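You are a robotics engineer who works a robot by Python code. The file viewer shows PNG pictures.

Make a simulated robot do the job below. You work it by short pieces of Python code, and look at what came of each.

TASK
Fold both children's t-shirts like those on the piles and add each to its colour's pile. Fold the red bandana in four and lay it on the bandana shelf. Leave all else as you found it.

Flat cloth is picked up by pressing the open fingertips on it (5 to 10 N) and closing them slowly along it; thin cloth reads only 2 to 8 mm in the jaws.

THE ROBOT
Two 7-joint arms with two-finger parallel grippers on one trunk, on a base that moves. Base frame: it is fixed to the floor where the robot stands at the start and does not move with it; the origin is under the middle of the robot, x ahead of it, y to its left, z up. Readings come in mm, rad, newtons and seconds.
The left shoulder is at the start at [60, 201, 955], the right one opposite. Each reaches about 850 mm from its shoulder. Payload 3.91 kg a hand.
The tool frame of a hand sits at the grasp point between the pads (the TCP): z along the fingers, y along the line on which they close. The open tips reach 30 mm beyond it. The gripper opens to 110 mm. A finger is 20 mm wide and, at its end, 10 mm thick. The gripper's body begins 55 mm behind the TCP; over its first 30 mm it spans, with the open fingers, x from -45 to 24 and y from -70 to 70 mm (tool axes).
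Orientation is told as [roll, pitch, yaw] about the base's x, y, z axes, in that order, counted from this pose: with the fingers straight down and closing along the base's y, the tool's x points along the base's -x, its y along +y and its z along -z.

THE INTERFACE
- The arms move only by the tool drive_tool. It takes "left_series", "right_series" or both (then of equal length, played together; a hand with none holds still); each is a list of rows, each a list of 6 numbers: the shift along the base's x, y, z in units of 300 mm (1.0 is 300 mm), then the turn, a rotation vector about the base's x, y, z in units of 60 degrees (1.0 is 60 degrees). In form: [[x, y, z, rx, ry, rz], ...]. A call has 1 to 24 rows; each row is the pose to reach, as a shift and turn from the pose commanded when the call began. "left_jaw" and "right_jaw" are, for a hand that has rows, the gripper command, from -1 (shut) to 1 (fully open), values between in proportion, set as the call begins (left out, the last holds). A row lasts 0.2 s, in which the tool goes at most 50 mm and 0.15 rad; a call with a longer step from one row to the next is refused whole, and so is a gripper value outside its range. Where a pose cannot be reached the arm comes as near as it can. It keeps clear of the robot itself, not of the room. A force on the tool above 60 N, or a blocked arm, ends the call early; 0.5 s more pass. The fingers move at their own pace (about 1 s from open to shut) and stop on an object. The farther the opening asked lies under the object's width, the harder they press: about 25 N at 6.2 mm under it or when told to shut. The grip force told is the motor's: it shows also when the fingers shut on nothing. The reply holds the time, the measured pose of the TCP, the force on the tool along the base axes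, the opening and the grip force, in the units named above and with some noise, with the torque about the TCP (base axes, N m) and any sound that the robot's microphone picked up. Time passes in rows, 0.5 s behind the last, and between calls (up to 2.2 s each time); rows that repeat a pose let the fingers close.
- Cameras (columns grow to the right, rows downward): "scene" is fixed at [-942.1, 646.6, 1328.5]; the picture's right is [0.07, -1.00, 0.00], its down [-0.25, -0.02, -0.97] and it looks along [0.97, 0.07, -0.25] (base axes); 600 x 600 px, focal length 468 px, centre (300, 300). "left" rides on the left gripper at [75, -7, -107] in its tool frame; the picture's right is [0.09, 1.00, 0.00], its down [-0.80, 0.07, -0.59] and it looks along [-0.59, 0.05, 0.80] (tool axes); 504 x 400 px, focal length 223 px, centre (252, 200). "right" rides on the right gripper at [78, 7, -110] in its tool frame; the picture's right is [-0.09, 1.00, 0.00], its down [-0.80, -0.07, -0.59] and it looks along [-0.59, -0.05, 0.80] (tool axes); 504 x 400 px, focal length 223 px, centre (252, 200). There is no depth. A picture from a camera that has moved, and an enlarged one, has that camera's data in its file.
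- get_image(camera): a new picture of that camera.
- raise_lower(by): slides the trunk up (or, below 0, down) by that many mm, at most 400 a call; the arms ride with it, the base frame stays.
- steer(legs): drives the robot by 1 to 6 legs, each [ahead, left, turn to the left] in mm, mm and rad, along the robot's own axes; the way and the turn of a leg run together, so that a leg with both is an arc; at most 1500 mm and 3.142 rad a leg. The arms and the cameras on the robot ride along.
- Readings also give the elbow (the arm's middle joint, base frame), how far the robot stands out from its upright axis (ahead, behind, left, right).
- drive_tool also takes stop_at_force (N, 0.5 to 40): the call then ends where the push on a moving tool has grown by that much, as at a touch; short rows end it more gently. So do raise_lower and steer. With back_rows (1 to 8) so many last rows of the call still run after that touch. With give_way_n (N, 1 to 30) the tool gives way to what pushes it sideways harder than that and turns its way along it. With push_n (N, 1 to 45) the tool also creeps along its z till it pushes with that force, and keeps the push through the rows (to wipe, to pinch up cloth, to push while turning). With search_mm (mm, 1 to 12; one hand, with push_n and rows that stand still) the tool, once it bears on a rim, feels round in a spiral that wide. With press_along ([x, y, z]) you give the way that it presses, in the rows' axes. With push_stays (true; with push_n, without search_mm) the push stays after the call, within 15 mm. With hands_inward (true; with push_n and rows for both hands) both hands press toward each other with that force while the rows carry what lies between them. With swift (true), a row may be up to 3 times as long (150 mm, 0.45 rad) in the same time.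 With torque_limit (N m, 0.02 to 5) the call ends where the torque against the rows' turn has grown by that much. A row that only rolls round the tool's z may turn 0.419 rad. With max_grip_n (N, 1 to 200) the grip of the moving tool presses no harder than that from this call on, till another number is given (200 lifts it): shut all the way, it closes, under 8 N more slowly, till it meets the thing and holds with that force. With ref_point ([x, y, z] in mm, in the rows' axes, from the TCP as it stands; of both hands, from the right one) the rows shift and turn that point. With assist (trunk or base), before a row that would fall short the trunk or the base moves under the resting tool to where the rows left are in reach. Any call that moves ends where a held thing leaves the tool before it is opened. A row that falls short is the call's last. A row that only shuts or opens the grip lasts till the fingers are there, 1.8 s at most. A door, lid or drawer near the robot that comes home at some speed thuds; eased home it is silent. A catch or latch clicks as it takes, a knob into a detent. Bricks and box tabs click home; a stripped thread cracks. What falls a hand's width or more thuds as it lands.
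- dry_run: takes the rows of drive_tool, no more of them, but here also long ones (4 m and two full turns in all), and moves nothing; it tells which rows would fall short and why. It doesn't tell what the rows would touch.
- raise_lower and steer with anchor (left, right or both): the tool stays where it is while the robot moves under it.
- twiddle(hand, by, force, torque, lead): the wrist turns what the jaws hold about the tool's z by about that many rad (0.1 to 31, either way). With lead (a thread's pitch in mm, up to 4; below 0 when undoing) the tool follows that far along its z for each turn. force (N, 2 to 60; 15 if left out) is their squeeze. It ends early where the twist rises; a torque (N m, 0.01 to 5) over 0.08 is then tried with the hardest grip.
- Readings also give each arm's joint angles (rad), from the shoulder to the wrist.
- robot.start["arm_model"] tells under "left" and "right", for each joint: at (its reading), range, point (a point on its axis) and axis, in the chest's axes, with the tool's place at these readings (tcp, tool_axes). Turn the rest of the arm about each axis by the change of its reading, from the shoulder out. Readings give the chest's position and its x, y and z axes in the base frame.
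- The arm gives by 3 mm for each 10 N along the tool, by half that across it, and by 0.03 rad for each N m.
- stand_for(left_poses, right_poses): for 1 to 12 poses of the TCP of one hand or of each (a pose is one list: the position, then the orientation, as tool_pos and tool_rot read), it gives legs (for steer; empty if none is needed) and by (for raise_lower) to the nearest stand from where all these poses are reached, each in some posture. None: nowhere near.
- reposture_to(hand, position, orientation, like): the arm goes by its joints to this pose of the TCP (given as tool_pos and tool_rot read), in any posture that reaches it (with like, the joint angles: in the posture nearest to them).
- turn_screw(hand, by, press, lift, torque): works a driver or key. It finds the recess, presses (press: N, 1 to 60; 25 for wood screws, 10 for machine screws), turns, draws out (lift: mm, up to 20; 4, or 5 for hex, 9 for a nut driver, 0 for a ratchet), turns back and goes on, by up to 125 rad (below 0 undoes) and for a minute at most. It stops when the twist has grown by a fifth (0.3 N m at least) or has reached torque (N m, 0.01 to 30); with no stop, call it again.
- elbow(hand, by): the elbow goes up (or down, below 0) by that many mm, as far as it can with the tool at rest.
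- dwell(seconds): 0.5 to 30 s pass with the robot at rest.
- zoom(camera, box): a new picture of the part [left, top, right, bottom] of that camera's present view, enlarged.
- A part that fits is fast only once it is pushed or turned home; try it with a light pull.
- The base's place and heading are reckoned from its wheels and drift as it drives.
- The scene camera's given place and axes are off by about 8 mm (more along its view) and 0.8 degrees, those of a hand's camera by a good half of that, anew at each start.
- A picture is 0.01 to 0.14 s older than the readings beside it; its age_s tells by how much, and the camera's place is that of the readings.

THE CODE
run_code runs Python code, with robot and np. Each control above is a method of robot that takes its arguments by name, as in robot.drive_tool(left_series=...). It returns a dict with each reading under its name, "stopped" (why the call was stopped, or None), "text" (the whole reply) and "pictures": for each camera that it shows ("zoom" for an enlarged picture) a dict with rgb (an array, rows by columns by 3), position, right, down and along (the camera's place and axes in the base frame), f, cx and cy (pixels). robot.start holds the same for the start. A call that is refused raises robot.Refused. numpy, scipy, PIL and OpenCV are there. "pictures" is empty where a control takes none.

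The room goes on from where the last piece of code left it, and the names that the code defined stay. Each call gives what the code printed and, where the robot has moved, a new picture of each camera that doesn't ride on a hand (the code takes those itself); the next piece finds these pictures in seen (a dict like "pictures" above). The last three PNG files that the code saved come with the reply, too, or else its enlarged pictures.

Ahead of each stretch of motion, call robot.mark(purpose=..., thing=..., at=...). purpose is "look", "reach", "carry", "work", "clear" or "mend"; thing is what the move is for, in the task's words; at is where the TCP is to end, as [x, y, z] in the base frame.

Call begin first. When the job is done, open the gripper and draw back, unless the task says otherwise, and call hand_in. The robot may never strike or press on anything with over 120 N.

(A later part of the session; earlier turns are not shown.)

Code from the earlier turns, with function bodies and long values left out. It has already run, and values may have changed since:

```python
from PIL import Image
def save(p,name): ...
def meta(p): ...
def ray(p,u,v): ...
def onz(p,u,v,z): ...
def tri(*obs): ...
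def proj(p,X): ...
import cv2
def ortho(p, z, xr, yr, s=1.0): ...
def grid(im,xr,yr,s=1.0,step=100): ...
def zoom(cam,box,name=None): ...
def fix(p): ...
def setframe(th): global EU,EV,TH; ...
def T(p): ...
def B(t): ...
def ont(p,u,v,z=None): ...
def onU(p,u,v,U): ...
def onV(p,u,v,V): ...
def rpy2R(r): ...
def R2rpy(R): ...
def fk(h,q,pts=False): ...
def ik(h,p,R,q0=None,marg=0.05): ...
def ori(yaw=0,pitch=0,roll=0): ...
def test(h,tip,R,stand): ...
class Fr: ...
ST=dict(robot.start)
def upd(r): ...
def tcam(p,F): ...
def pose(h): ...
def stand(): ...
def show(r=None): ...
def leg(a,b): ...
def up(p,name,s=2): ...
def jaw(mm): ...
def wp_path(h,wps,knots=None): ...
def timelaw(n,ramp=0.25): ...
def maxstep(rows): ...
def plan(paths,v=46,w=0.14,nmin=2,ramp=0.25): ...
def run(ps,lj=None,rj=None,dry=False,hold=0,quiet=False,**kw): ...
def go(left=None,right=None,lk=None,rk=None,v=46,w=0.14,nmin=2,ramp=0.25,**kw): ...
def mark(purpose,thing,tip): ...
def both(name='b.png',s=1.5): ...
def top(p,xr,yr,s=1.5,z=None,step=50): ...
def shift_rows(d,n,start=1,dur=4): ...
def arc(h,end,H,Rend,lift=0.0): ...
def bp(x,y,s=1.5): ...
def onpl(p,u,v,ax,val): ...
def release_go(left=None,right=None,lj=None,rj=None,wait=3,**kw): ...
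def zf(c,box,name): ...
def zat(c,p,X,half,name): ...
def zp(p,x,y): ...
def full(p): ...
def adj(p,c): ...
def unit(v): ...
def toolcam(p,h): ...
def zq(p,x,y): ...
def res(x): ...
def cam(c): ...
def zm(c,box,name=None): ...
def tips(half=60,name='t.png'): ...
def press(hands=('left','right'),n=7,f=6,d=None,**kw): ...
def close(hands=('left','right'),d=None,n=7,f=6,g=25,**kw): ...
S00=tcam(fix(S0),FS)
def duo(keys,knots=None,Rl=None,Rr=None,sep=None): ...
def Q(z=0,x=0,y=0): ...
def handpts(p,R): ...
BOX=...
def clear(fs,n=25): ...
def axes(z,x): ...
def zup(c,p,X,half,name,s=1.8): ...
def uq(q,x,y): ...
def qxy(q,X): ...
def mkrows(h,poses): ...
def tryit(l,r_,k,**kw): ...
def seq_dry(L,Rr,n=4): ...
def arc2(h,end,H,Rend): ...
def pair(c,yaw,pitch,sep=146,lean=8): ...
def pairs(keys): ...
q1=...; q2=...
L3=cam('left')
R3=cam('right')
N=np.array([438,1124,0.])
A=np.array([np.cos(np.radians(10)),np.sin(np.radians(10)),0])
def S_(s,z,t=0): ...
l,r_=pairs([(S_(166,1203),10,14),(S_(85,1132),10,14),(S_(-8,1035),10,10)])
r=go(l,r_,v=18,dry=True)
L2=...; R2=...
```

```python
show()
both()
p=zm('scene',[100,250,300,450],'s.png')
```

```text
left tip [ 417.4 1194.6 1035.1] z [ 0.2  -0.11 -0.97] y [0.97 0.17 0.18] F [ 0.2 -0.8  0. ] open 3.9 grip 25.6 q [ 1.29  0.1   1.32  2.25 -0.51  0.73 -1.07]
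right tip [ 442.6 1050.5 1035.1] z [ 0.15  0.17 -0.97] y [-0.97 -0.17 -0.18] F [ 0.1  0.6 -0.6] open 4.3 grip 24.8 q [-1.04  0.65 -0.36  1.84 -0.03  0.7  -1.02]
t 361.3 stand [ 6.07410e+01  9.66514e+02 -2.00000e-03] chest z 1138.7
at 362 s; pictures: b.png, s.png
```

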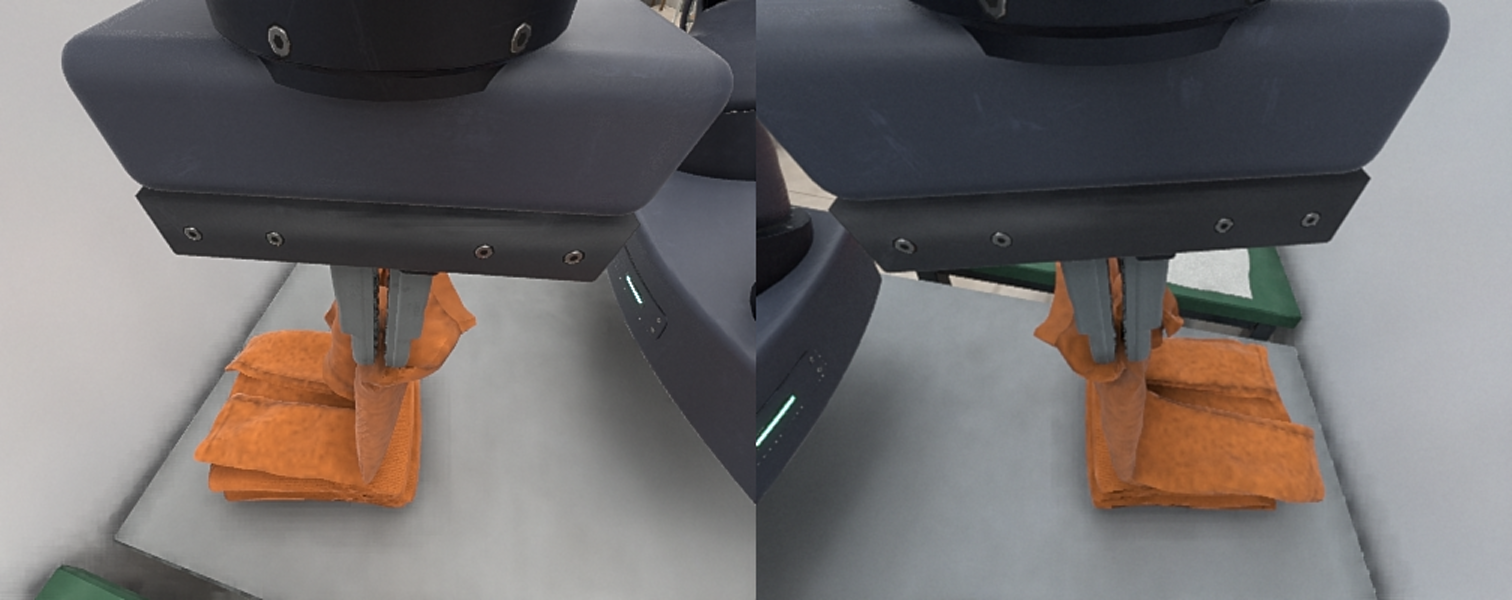

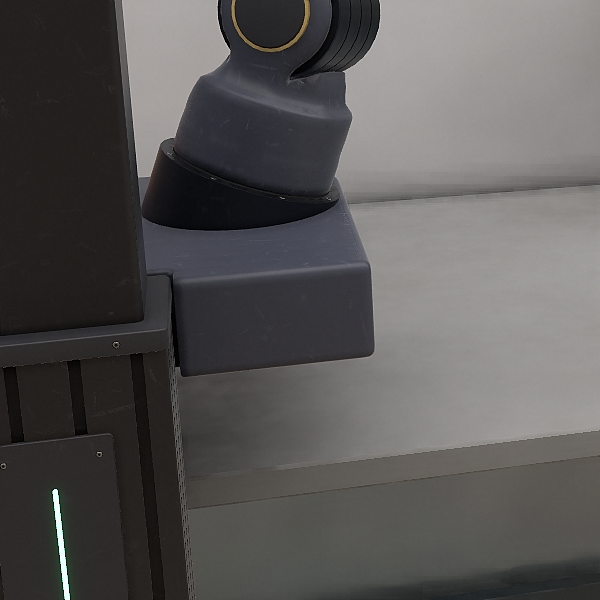

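```python
print(BOX)
from PIL import Image
p=cam('scene'); Image.fromarray(p['rgb']).resize((900,900)).save('s.png')
Image.fromarray(S00['rgb']).resize((900,900)).save('s0.png')
```

```text
{'tray': ((495, 40, 1160), (745, 295, 1195)), 'brL': ((580, 255, 1138), (745, 290, 1165)), 'brR': ((580, 48, 1138), (745, 82, 1165)), 'cab': ((445, -900, 0), (1300, -80, 1070)), 'table': ((0, 0, 700), (745, 1310, 780)), 'wall': ((750, -100, 0), (900, 2000, 2500))}
at 362 s; pictures: s.png, s0.png
```

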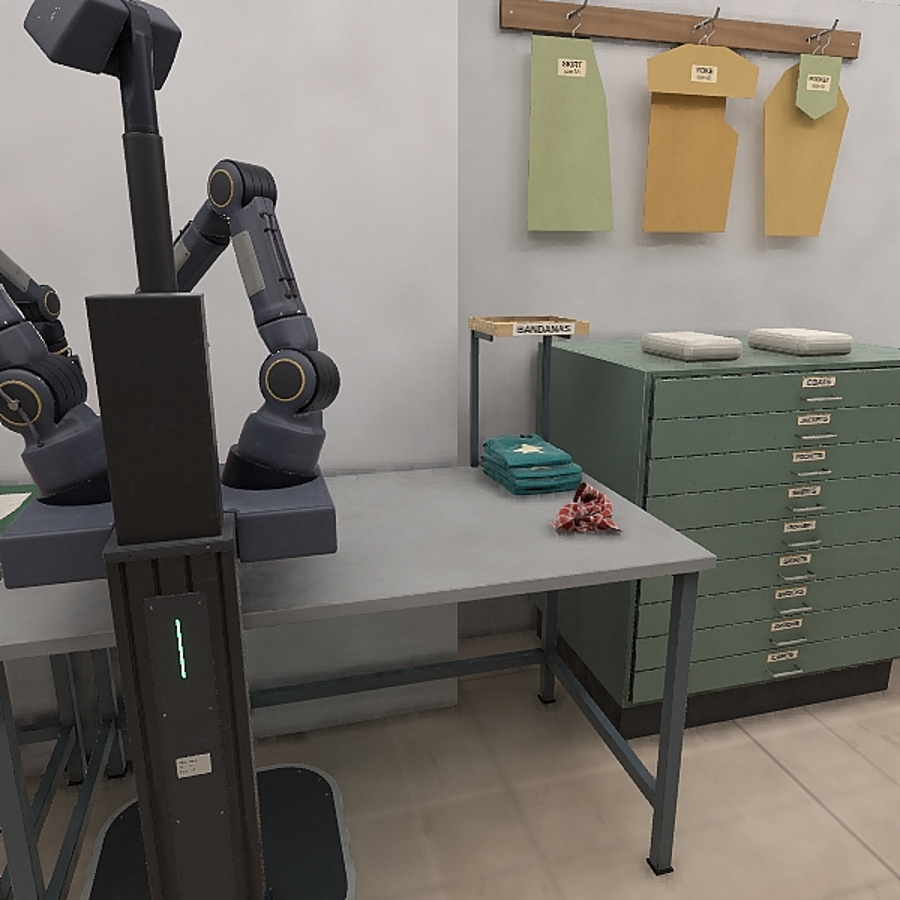

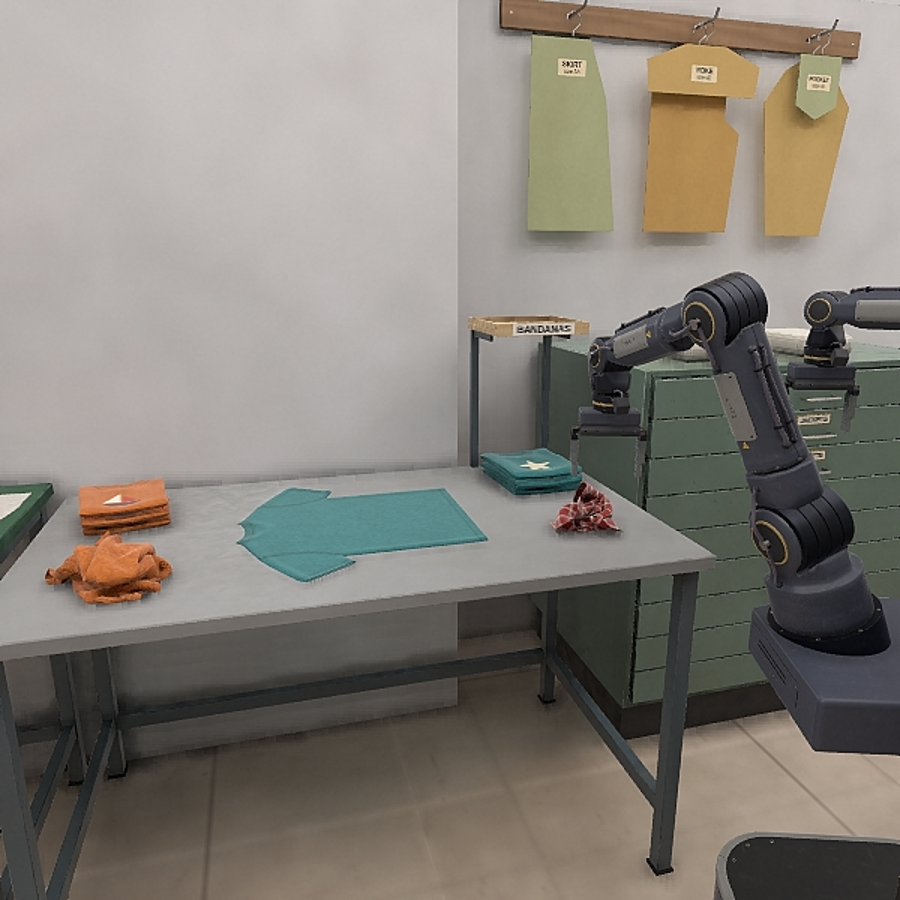

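```python
pl=cam('left'); pr=cam('right')
ql=zat('left',pl,S_(90,900,60),95,'l.png'); qr=zat('right',pr,S_(90,900,-60),95,'r.png')
for nm,q in (('l',ql),('r',qr)):
    im=np.array(Image.open(nm+'.png')).copy()
    for s in (0,100,200):
        for t in (-87,87):
            u,v=proj(q,S_(s,838,t)); x,y=(504-u)*1.6,(400-v)*1.6
            cv2.circle(im,(int(x),int(y)),3,(0,0,255),-1)
    Image.fromarray(im).save(nm+'.png')
```

```text
at 362 s; pictures: l.png, r.png
```

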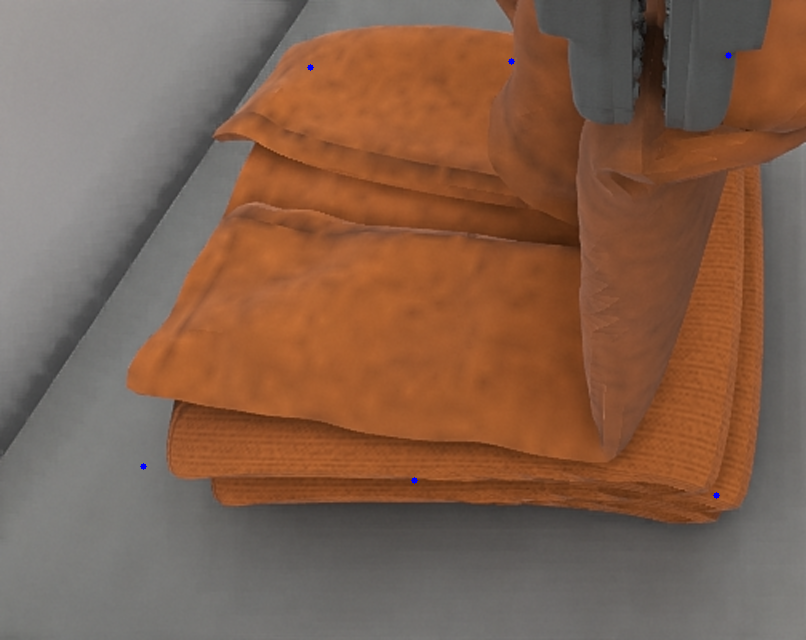

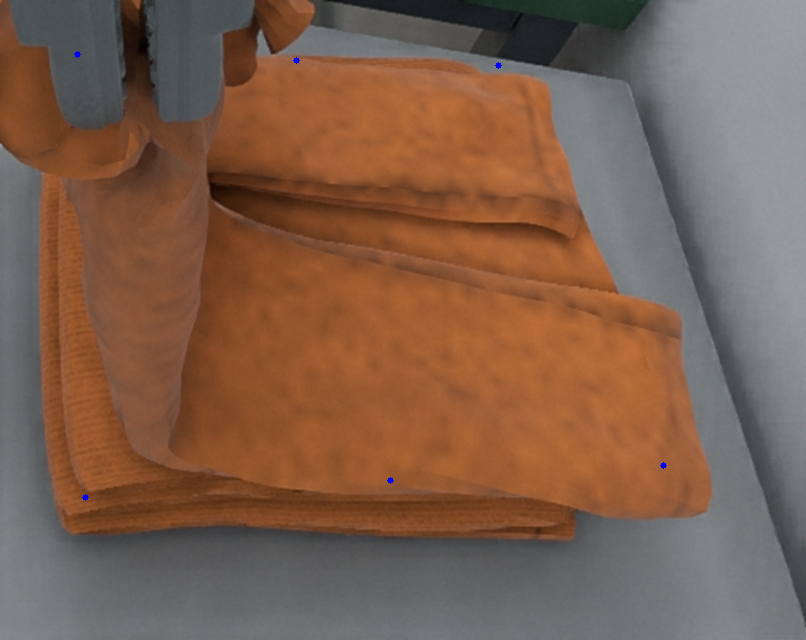

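```python
keys=[(S_(-10,998,1),10,6),(S_(62,968,2),10,-3),(S_(122,918,2),10,-13),(S_(152,868,2),10,-20)]
L,Rr=pairs(keys)
fl,fr=wp_path('left',L),wp_path('right',Rr)
print(clear([fl]),clear([fr]))
r=go(left=fl,right=fr,v=32,dry=True)
print(L[-1][0],Rr[-1][0])
```

```text
{'tray': 869, 'brL': 887, 'brR': 1092, 'cab': 1233, 'table': 140, 'wall': 35} {'tray': 629, 'brL': 648, 'brR': 853, 'cab': 1005, 'table': 140, 'wall': 0}
13 rows; every row is in reach
[ 574.66716513 1224.25510448  868.        ] [ 600.01979907 1080.47317254  868.        ]
at 362 s; pictures: scene
```

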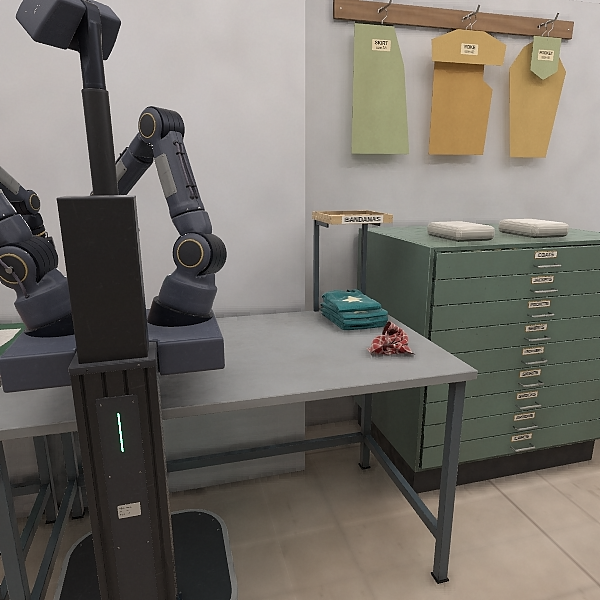

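```python
keys=[(S_(-10,998,1),10,6),(S_(62,968,2),10,-3),(S_(122,918,2),10,-11),(S_(152,872,2),10,-16)]
L,Rr=pairs(keys)
fl,fr=wp_path('left',L),wp_path('right',Rr)
print(clear([fl]),clear([fr]))
mark('work','orange t-shirt: fold the upper half over onto the orange pile',keys[-1][0])
r=go(left=fl,right=fr,v=32)
pl,pr=both()
ql=zat('left',pl,S_(110,860,60),150,'l.png'); qr=zat('right',pr,S_(110,860,-60),150,'r.png')
```

```text
{'tray': 869, 'brL': 887, 'brR': 1092, 'cab': 1233, 'table': 150, 'wall': 52} {'tray': 629, 'brL': 648, 'brR': 853, 'cab': 1005, 'table': 150, 'wall': 13}
left tip [ 574.5 1224.3  871.5] z [-0.25 -0.19 -0.95] y [ 0.94  0.17 -0.28] F [ 0.4 -1.1  0.4] open 3.9 grip 24.8 q [ 0.61  1.1   0.75  1.3  -0.87  1.32 -1.04]
right tip [ 599.8 1080.2  871.9] z [-0.29  0.09 -0.95] y [-0.95 -0.16  0.27] F [0.  0.3 0.1] open 4.3 grip 25.2 q [-0.5   1.5  -0.18  0.63  0.09  1.4  -1.25]
t 364.9 stand [ 6.06130e+01  9.66453e+02 -2.00000e-03] chest z 1139.3
at 365 s; pictures: scene, b.png, l.png, r.png
```

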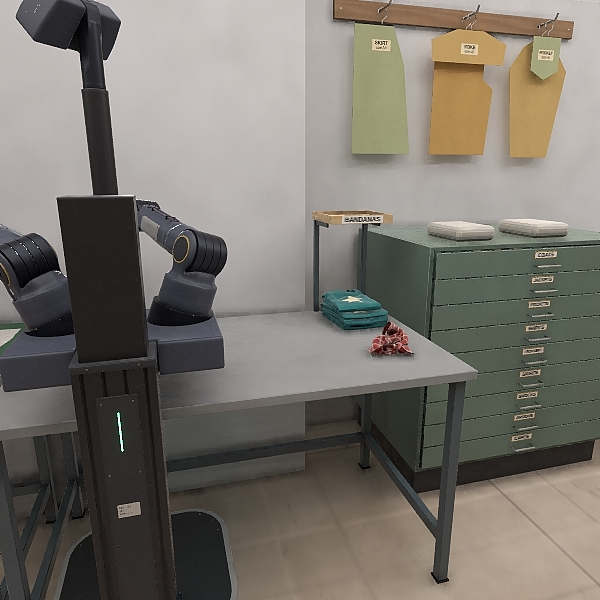

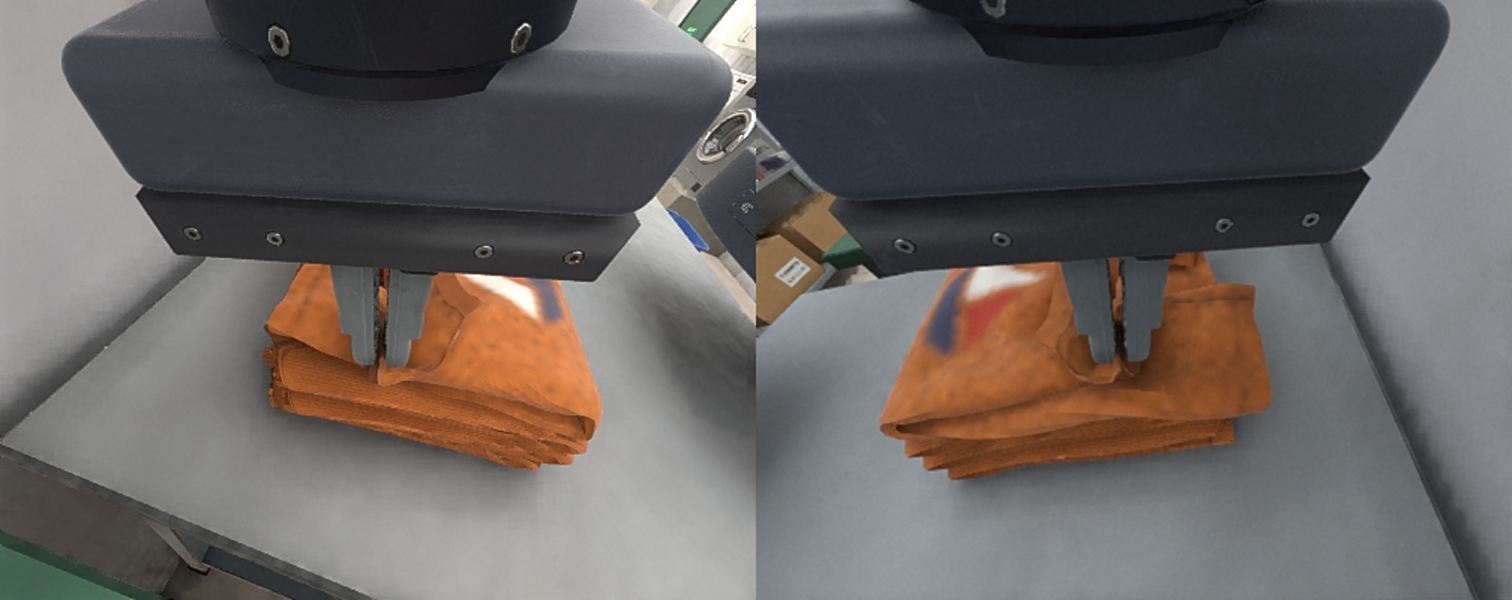

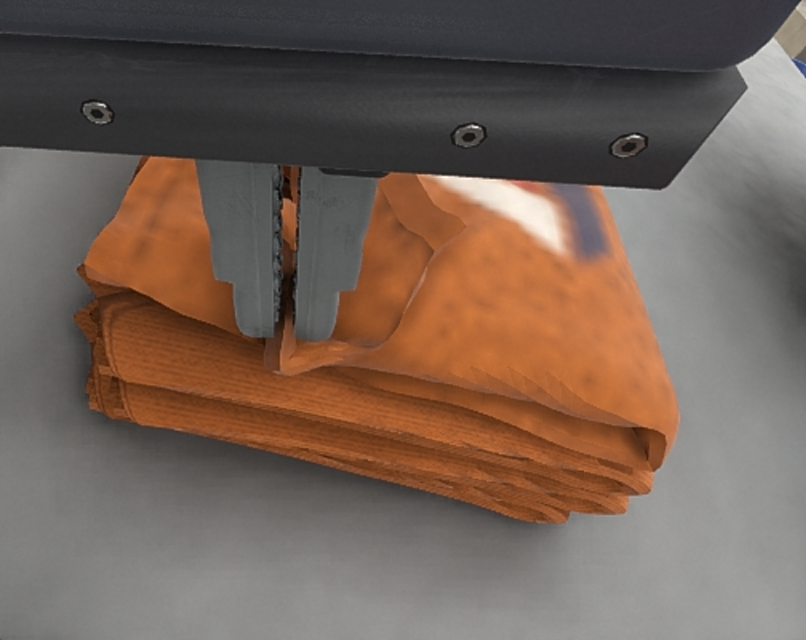

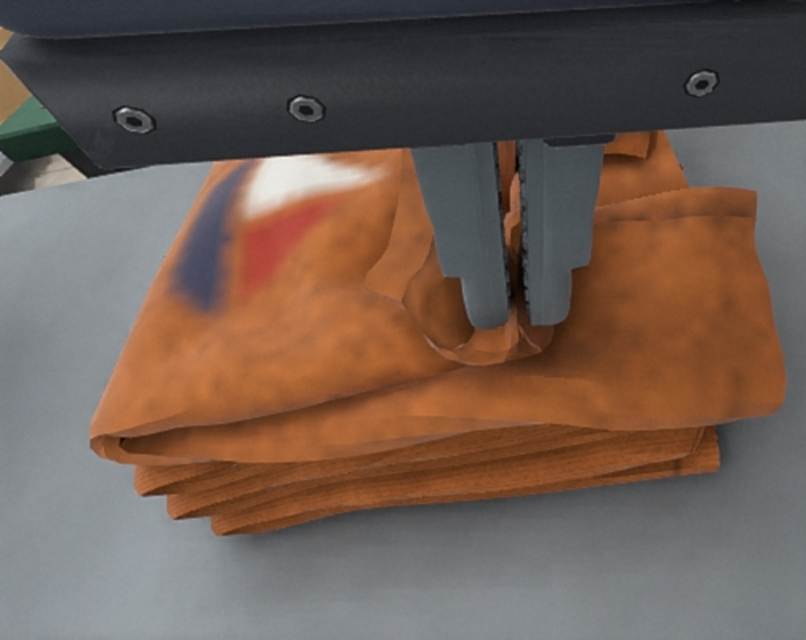

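```python
def st(X):
    d=np.array(X,float)-N; return np.round([d@A,d@np.array([-A[1],A[0],0]),X[2]],1)
print('fold L',st(onz(*zp(ql,678,430),848)),'fold R',st(onz(*zp(qr,92,445),848)))
print('hem L',st(onz(*zp(ql,80,270),843)),'hem R',st(onz(*zp(qr,782,405),843)))
print('lower half right edge', st(onz(*zp(qr,400,440),841)),st(onz(*zp(qr,600,428),841)))
print('upper half right edge', st(onz(*zp(qr,300,405),855)),' left', st(onz(*zp(ql,480,398),855)))
for z in (865,875,885,895):
    print(z,'collar tip L',st(onz(*zp(ql,466,226),z)),'R',st(onz(*zp(qr,367,280),z)))
```

```text
fold L [ -2.7  65.8 848. ] fold R [-11.6 -69.3 848. ]
hem L [212.2  61.2 843. ] hem R [ 209.6 -104.6  843. ]
lower half right edge [102.2 -89.5 841. ] [162.6 -99.3 841. ]
upper half right edge [ 75.3 -78.3 855. ]  left [ 82.3  78.1 855. ]
865 collar tip L [ 83.8  12.3 865. ] R [ 99.1 -45.2 865. ]
875 collar tip L [ 91.2  24.2 875. ] R [105.8 -54.6 875. ]
885 collar tip L [ 98.6  36.1 885. ] R [112.5 -63.9 885. ]
895 collar tip L [106.  48. 895.] R [119.2 -73.3 895. ]
at 365 s; pictures: none, as the robot has not moved
```

```python
keys=[(S_(166,872,1),10,-16),(S_(172,895,1),10,-12),(S_(160,930,0),10,-3)]
L,Rr=pairs(keys)
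mark('clear','orange t-shirt',keys[-1][0])
fl,fr=wp_path('left',L,[0.45,0.72,1]),wp_path('right',Rr,[0.45,0.72,1])
print(clear([fl]),clear([fr]))
r=go(left=fl,right=fr,v=16,dry=True)
if 'every row' in r['text']:
    r=go(left=fl,right=fr,v=16,lj=22,rj=22)
    pl,pr=both()
    ql=zat('left',pl,S_(130,860,30),110,'l.png'); qr=zat('right',pr,S_(130,860,-30),110,'r.png')
```

```text
{'tray': 896, 'brL': 899, 'brR': 1105, 'cab': 1260, 'table': 150, 'wall': 39} {'tray': 664, 'brL': 667, 'brR': 874, 'cab': 1035, 'table': 150, 'wall': 0}
10 rows; every row is in reach
left tip [ 583.1 1223.5  929.6] z [-0.03 -0.14 -0.99] y [ 0.98  0.17 -0.05] F [ 0.4 -0.7 -0.2] open 21.8 grip 0.1 q [ 0.66  0.9   0.82  1.51 -0.93  1.15 -0.96]
right tip [ 608.3 1080.4  930. ] z [-0.08  0.13 -0.99] y [-0.98 -0.18  0.06] F [ 0.   0.1 -0.3] open 22.2 grip 0.1 q [-0.61  1.25 -0.24  0.96  0.08  1.12 -1.26]
t 367.5 stand [ 6.0707e+01  9.6642e+02 -2.0000e-03] chest z 1138.5
at 368 s; pictures: scene, b.png, l.png, r.png
```

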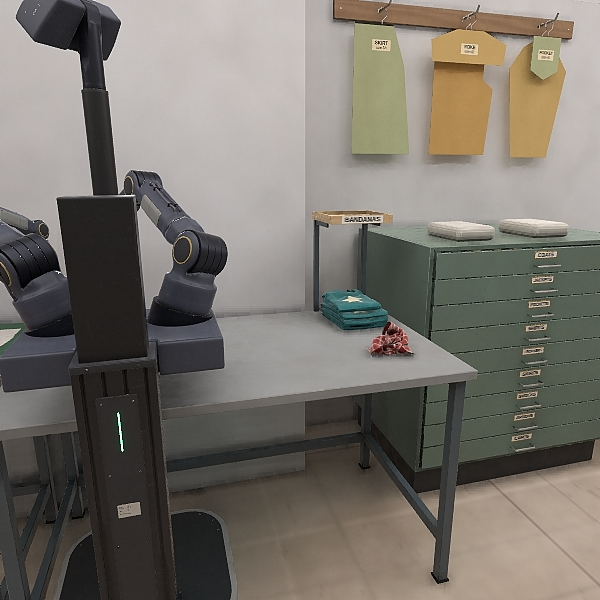

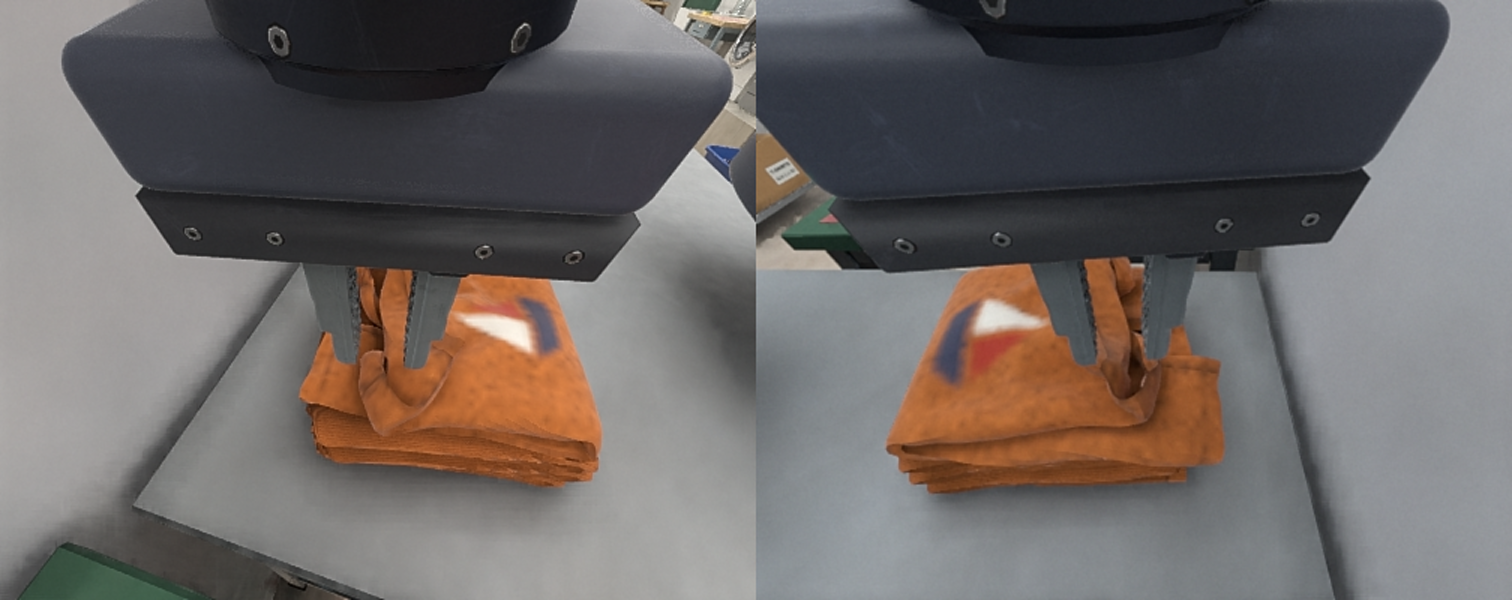

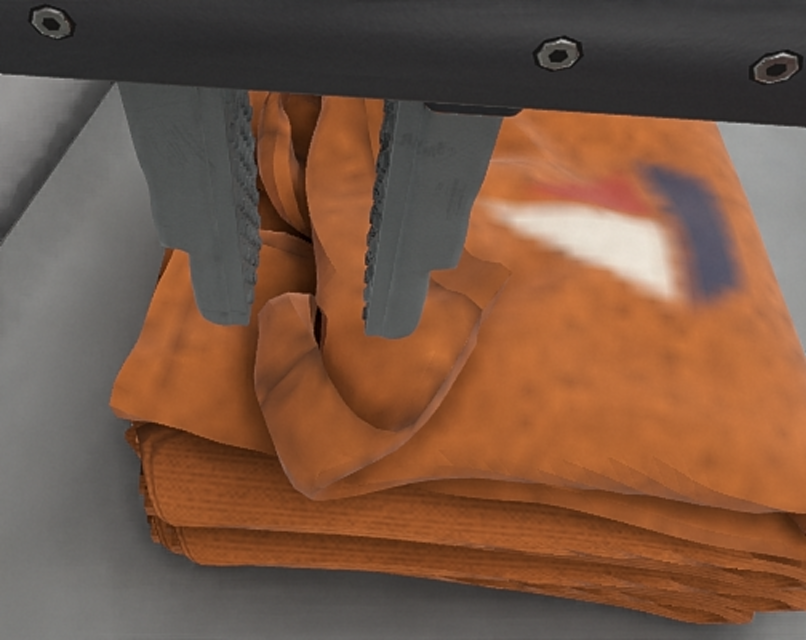

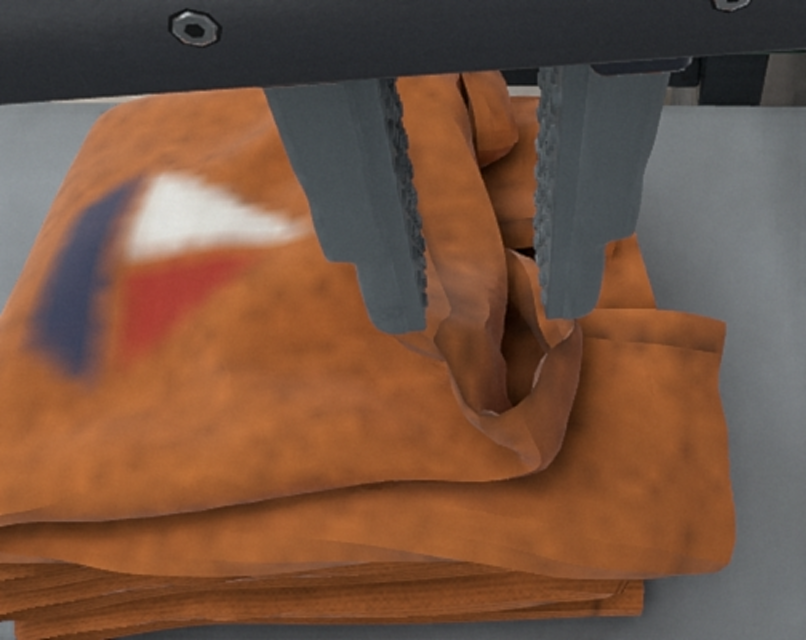

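```python
for z in (850,860,870,880):
    print(z,'L tip',st(onz(*zp(ql,510,270),z)),'L corner',st(onz(*zp(ql,312,497),z)),'L sleeve top',st(onz(*zp(ql,290,297),z)))
    print(z,'R tip',st(onz(*zp(qr,395,337),z)),'R corner',st(onz(*zp(qr,540,470),z)),'R sleeve top',st(onz(*zp(qr,578,322),z)))
q1=zat('left',pl,S_(140,870,10),60,'l.png'); q2=zat('right',pr,S_(140,870,-10),60,'r.png')
```

```text
850 L tip [ 91.   -1.3 850. ] L corner [152.1  83.5 850. ] L sleeve top [164.   20.2 850. ]
850 R tip [125.9 -30.  850. ] R corner [165.5 -77.2 850. ] R sleeve top [182.  -32.6 850. ]
860 L tip [ 94.4   6.8 860. ] L corner [152.6  87.6 860. ] L sleeve top [164.   27.3 860. ]
860 R tip [127.9 -36.7 860. ] R corner [165.7 -81.7 860. ] R sleeve top [181.4 -39.2 860. ]
870 L tip [ 97.8  14.9 870. ] L corner [153.1  91.8 870. ] L sleeve top [164.   34.4 870. ]
870 R tip [129.9 -43.5 870. ] R corner [165.8 -86.2 870. ] R sleeve top [180.7 -45.8 870. ]
880 L tip [101.2  23.  880. ] L corner [153.7  96.  880. ] L sleeve top [164.   41.5 880. ]
880 R tip [131.9 -50.2 880. ] R corner [165.9 -90.7 880. ] R sleeve top [180.1 -52.4 880. ]
at 368 s; pictures: l.png, r.png
```

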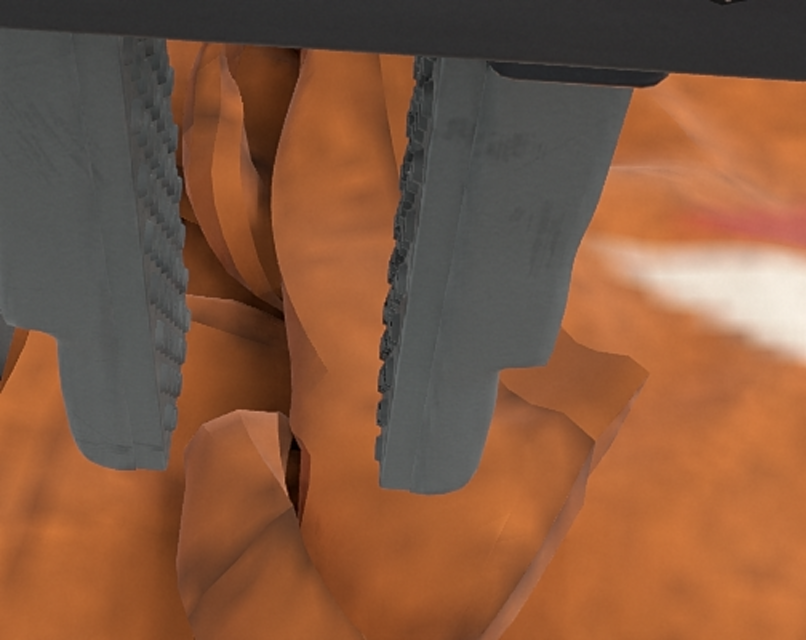

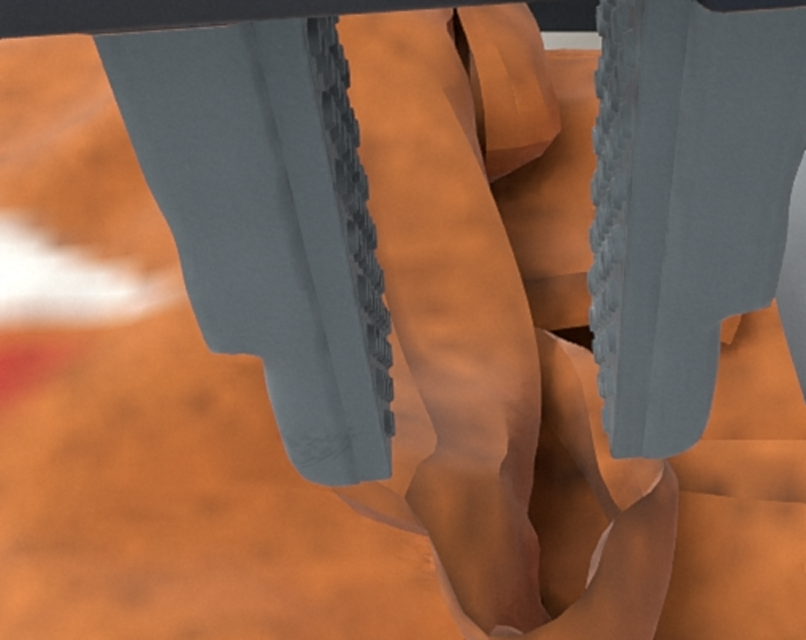

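```python
L,Rr=pair(S_(105,918,-3),10,5,sep=132,lean=11)
mark('reach','orange t-shirt: collar edge',S_(105,918,-3))
r=go(left=[L],right=[Rr],v=25,lj=40,rj=40)
pl2,pr2=both()
ql2=zat('left',pl2,S_(125,865,20),90,'l.png'); qr2=zat('right',pr2,S_(125,865,-20),90,'r.png')
```

```text
left tip [ 530.  1204.4  918.3] z [ 0.12 -0.18 -0.98] y [0.98 0.17 0.08] F [ 0.3 -0.9  0.1] open 40.2 grip 0.0 q [ 0.8   0.78  0.84  1.87 -1.04  0.84 -0.8 ]
right tip [ 552.9 1074.   918.2] z [ 0.06  0.2  -0.98] y [-0.98 -0.17 -0.09] F [ 0.4 -0.1 -0.2] open 40.2 grip 0.1 q [-0.69  1.06 -0.23  1.44  0.08  0.68 -1.25]
t 369.0 stand [ 6.07410e+01  9.66514e+02 -2.00000e-03] chest z 1137.8
at 369 s; pictures: scene, b.png, l.png, r.png
```

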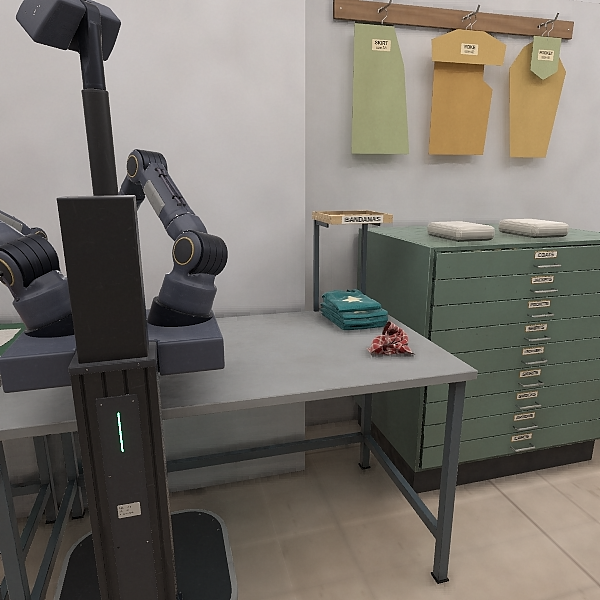

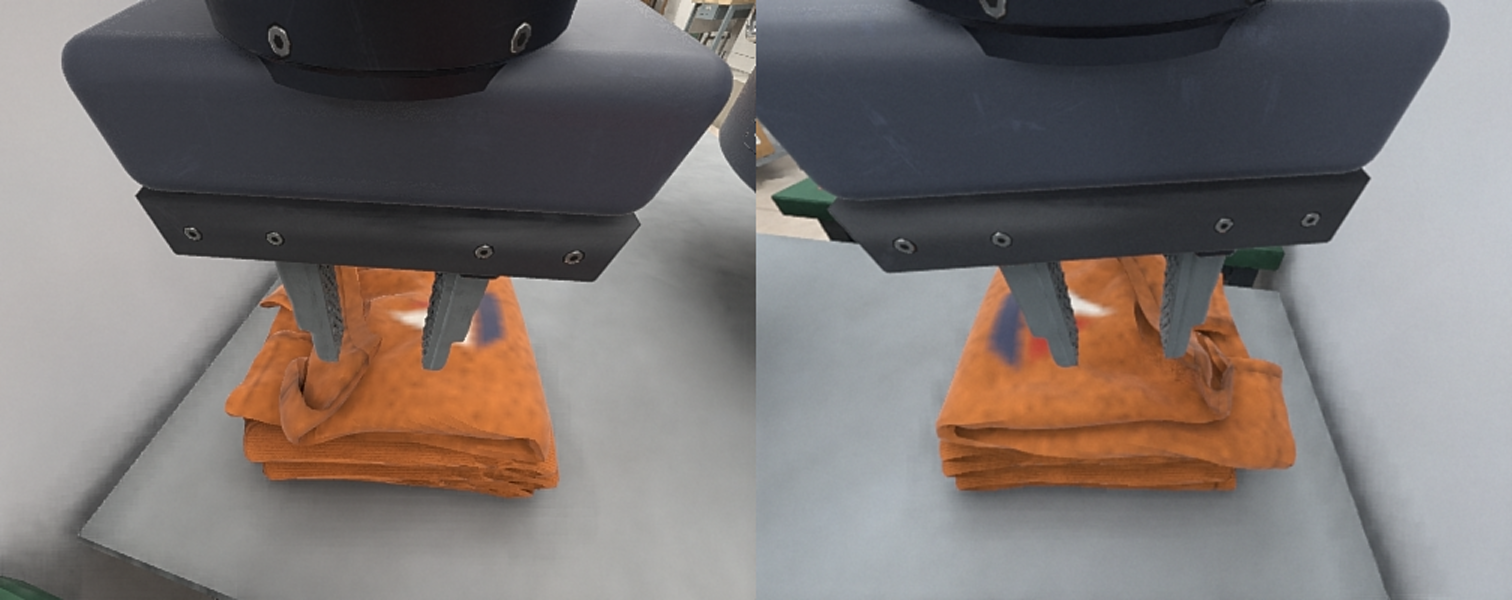

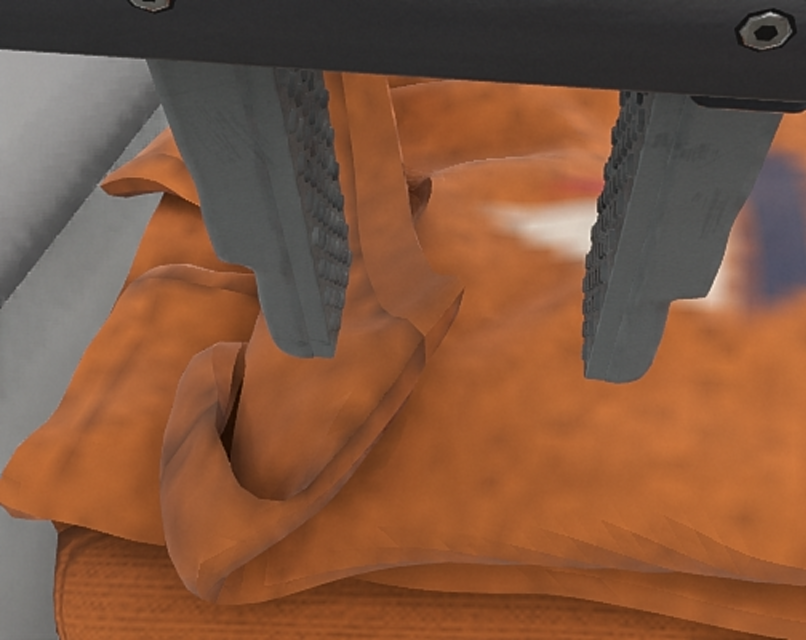

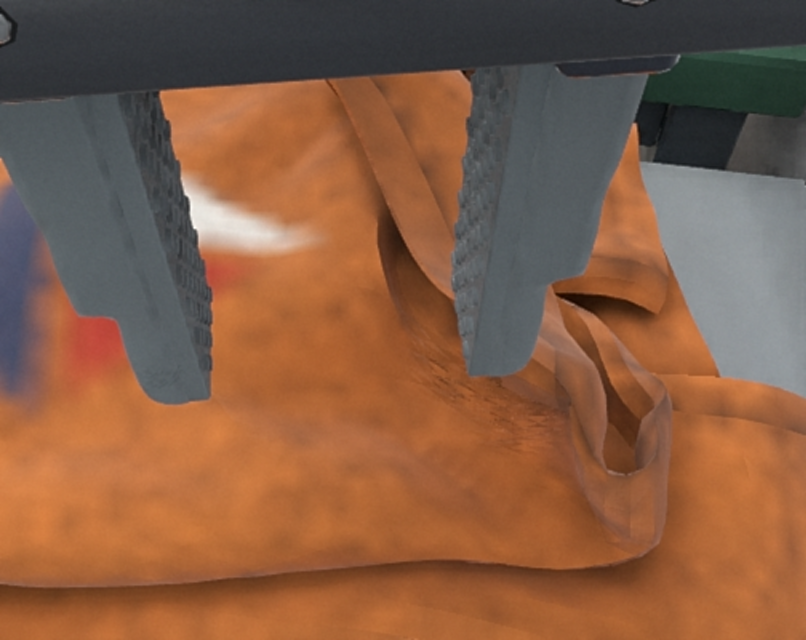

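```python
def T2(*o):
    x,e=tri(*o); return st(x),e
print('L tip',T2(zp(ql,510,270),zp(ql2,465,287)))
print('L band corner',T2(zp(ql,482,308),zp(ql2,426,336)))
print('L corner',T2(zp(ql,312,497),zp(ql2,212,600)))
print('L sleeve top',T2(zp(ql,290,297),zp(ql2,222,343)))
print('L tip w/ right',T2(zp(ql,510,270),zp(ql2,465,287),zp(qr2,328,80)))
print('R tip',T2(zp(qr,395,337),zp(qr2,500,380)))
print('R corner',T2(zp(qr,540,470),zp(qr2,650,550)))
print('R sleeve top',T2(zp(qr,578,322),zp(qr2,668,392)))
print('R band corner',T2(zp(qr,437,330),zp(qr2,556,370)))
```

```text
L tip (array([107.1,  37.5, 896.8]), [0.6, 0.6])
L band corner (array([114.3,  47.6, 893. ]), [0.3, 0.3])
L corner (array([152.9,  89.5, 864.1]), [0.1, 0.1])
L sleeve top (array([163.9,  34.8, 871.1]), [0.3, 0.3])
L tip w/ right (array([107.7,  35.4, 894.5]), [1.6, 0.7, 1.8])
R tip (array([135.7, -63.2, 897.8]), [0.8, 0.8])
R corner (array([165.6, -85.1, 869.4]), [0.8, 0.8])
R sleeve top (array([180.8, -46.8, 869.8]), [0.9, 0.9])
R band corner (array([146. , -63.6, 900. ]), [0.4, 0.4])
at 369 s; pictures: none, as the robot has not moved
```

```python
print('fold',st(onz(pl2,*bp(548,440),850)),st(onz(pr2,*bp(939,430),850)))
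def RL_(p,lean=11): return pair([0,0,0],10,p,lean=lean)[0][1]
def RR_(p,lean=11): return pair([0,0,0],10,p,lean=lean)[1][1]
L=[(S_(104,900,46),RL_(20,13)),(S_(116,881,41),RL_(25,13))]
Rr=[(S_(132,905,-62),RR_(18,13)),(S_(146,883,-57),RR_(22,13))]
def handgap(L,R): 
    a=handpts(*L);b=handpts(*R); return np.linalg.norm(a[:,None]-b[None],axis=2).min()
print(handgap(L[-1],Rr[-1]))
mark('reach','orange t-shirt: collar edge',S_(130,882,-8))
r=go(left=L,right=Rr,v=18,w=0.1,dry=True)
if 'every row' in r['text']:
    r=go(left=L,right=Rr,v=18,w=0.1)
    tips(70)
```

```text
fold [  9.6  72.2 850. ] [  1.7 -73.  850. ]
59.15507214045196
5 rows; every row is in reach
left tip [ 545.2 1184.1  881.2] z [ 0.44 -0.15 -0.88] y [0.89 0.16 0.42] F [ 0.1 -1.   0.6] open 40.2 grip 0.6 q [ 0.72  0.8   0.64  2.1  -1.96  0.47 -0.01]
right tip [ 591.8 1093.   882.9] z [ 0.32  0.28 -0.9 ] y [-0.91 -0.16 -0.37] F [-0.2  0.1 -0.3] open 40.2 grip 0.0 q [-0.71  1.15 -0.26  1.52  0.04  0.25 -1.26]
t 370.5 stand [ 6.07410e+01  9.66514e+02 -2.00000e-03] chest z 1138.1
at 371 s; pictures: scene, t.png
```

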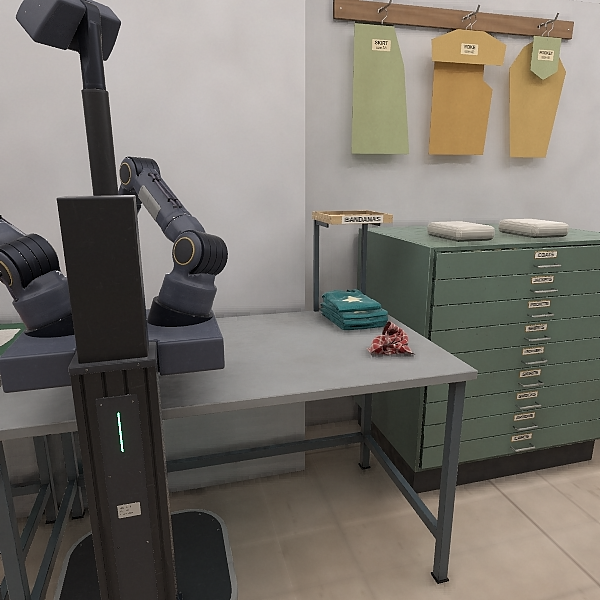

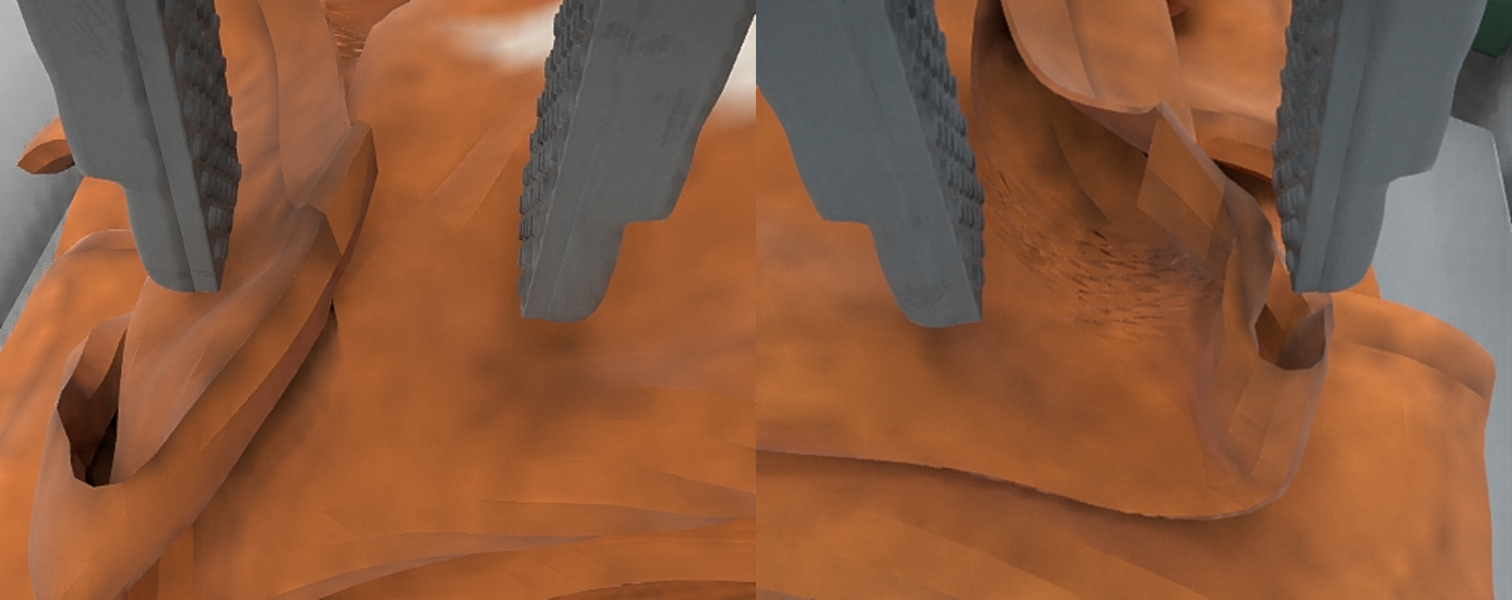

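```python
mark('work','orange t-shirt: lay the collar flat',S_(190,870,-8))
r=close(d={'left':A*3,'right':A*7},n=4,f=0,g=25)
L=[(S_(150,893,41),RL_(5,13)),(S_(178,880,41),RL_(-12,13)),(S_(190,868,41),RL_(-20,13))]
Rr=[(S_(170,890,-57),RR_(7,13)),(S_(186,880,-57),RR_(-5,13)),(S_(195,868,-57),RR_(-12,13))]
fl,fr=wp_path('left',L),wp_path('right',Rr)
print(clear([fl]),clear([fr]))
r=go(left=fl,right=fr,v=18,w=0.12,dry=True)
print(ST['left_opening'] if 'left_opening' in ST else [k for k in ST])
```

```text
left tip [ 548.  1185.1  881.6] z [ 0.45 -0.15 -0.88] y [0.89 0.16 0.42] F [ 0.3 -1.   0.4] open 2.7 grip 6.9 q [ 0.72  0.8   0.64  2.09 -1.96  0.47 -0.01]
right tip [ 598.6 1093.9  882.4] z [ 0.32  0.28 -0.91] y [-0.91 -0.17 -0.37] F [-0.5  0.3 -0.2] open 2.7 grip 25.2 q [-0.7   1.16 -0.26  1.48  0.04  0.27 -1.26]
t 376.6 stand [ 6.06470e+01  9.66548e+02 -2.00000e-03] chest z 1138.1
{'tray': 871, 'brL': 879, 'brR': 1084, 'cab': 1223, 'table': 137, 'wall': 0} {'tray': 666, 'brL': 670, 'brR': 875, 'cab': 1026, 'table': 149, 'wall': 0}
9 rows; every row is in reach
2.7
at 377 s; pictures: scene
```

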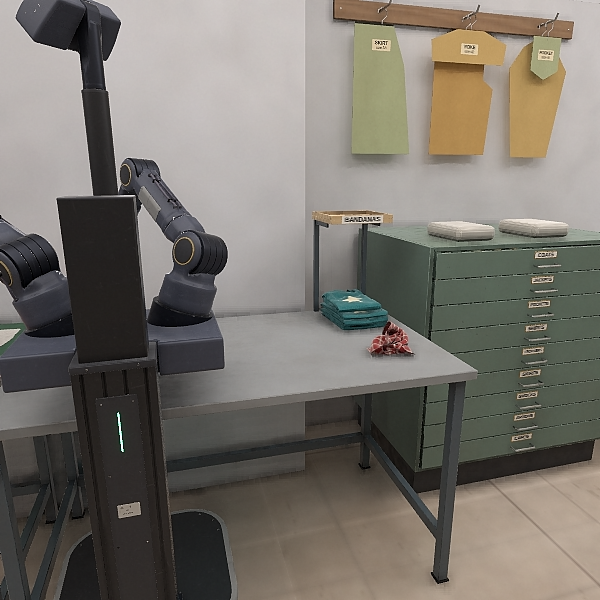

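```python
L=[(S_(150,893,41),RL_(5,13)),(S_(178,880,41),RL_(-11,13)),(S_(190,868,41),RL_(-18,13))]
Rr=[(S_(170,890,-57),RR_(7,13)),(S_(186,880,-57),RR_(-4,13)),(S_(195,868,-57),RR_(-8,13))]
print(handpts(*L[-1])[:,0].max(),handpts(*Rr[-1])[:,0].max())
r=go(left=L,right=Rr,v=18,w=0.12)
pl,pr=both()
ql=zat('left',pl,S_(170,860,40),110,'l.png'); qr=zat('right',pr,S_(170,860,-50),110,'r.png')
```

```text
744.1707950577533 743.6291618693979
left tip [ 618.  1197.3  867.5] z [-0.26 -0.27 -0.93] y [ 0.94  0.16 -0.31] F [ 0.3 -0.7  0. ] open 2.7 grip 7.1 q [ 0.51  1.22  0.73  1.04 -0.78  1.4  -1.14]
right tip [ 640.1 1102.7  868.7] z [-0.17  0.2  -0.96] y [-0.98 -0.17  0.14] F [-0.5 -0.2  0.6] open 2.7 grip 24.9 q [-0.47  1.54 -0.14  0.54  0.09  1.28 -1.28]
t 378.7 stand [ 6.06130e+01  9.66453e+02 -2.00000e-03] chest z 1138.7
at 379 s; pictures: scene, b.png, l.png, r.png
```

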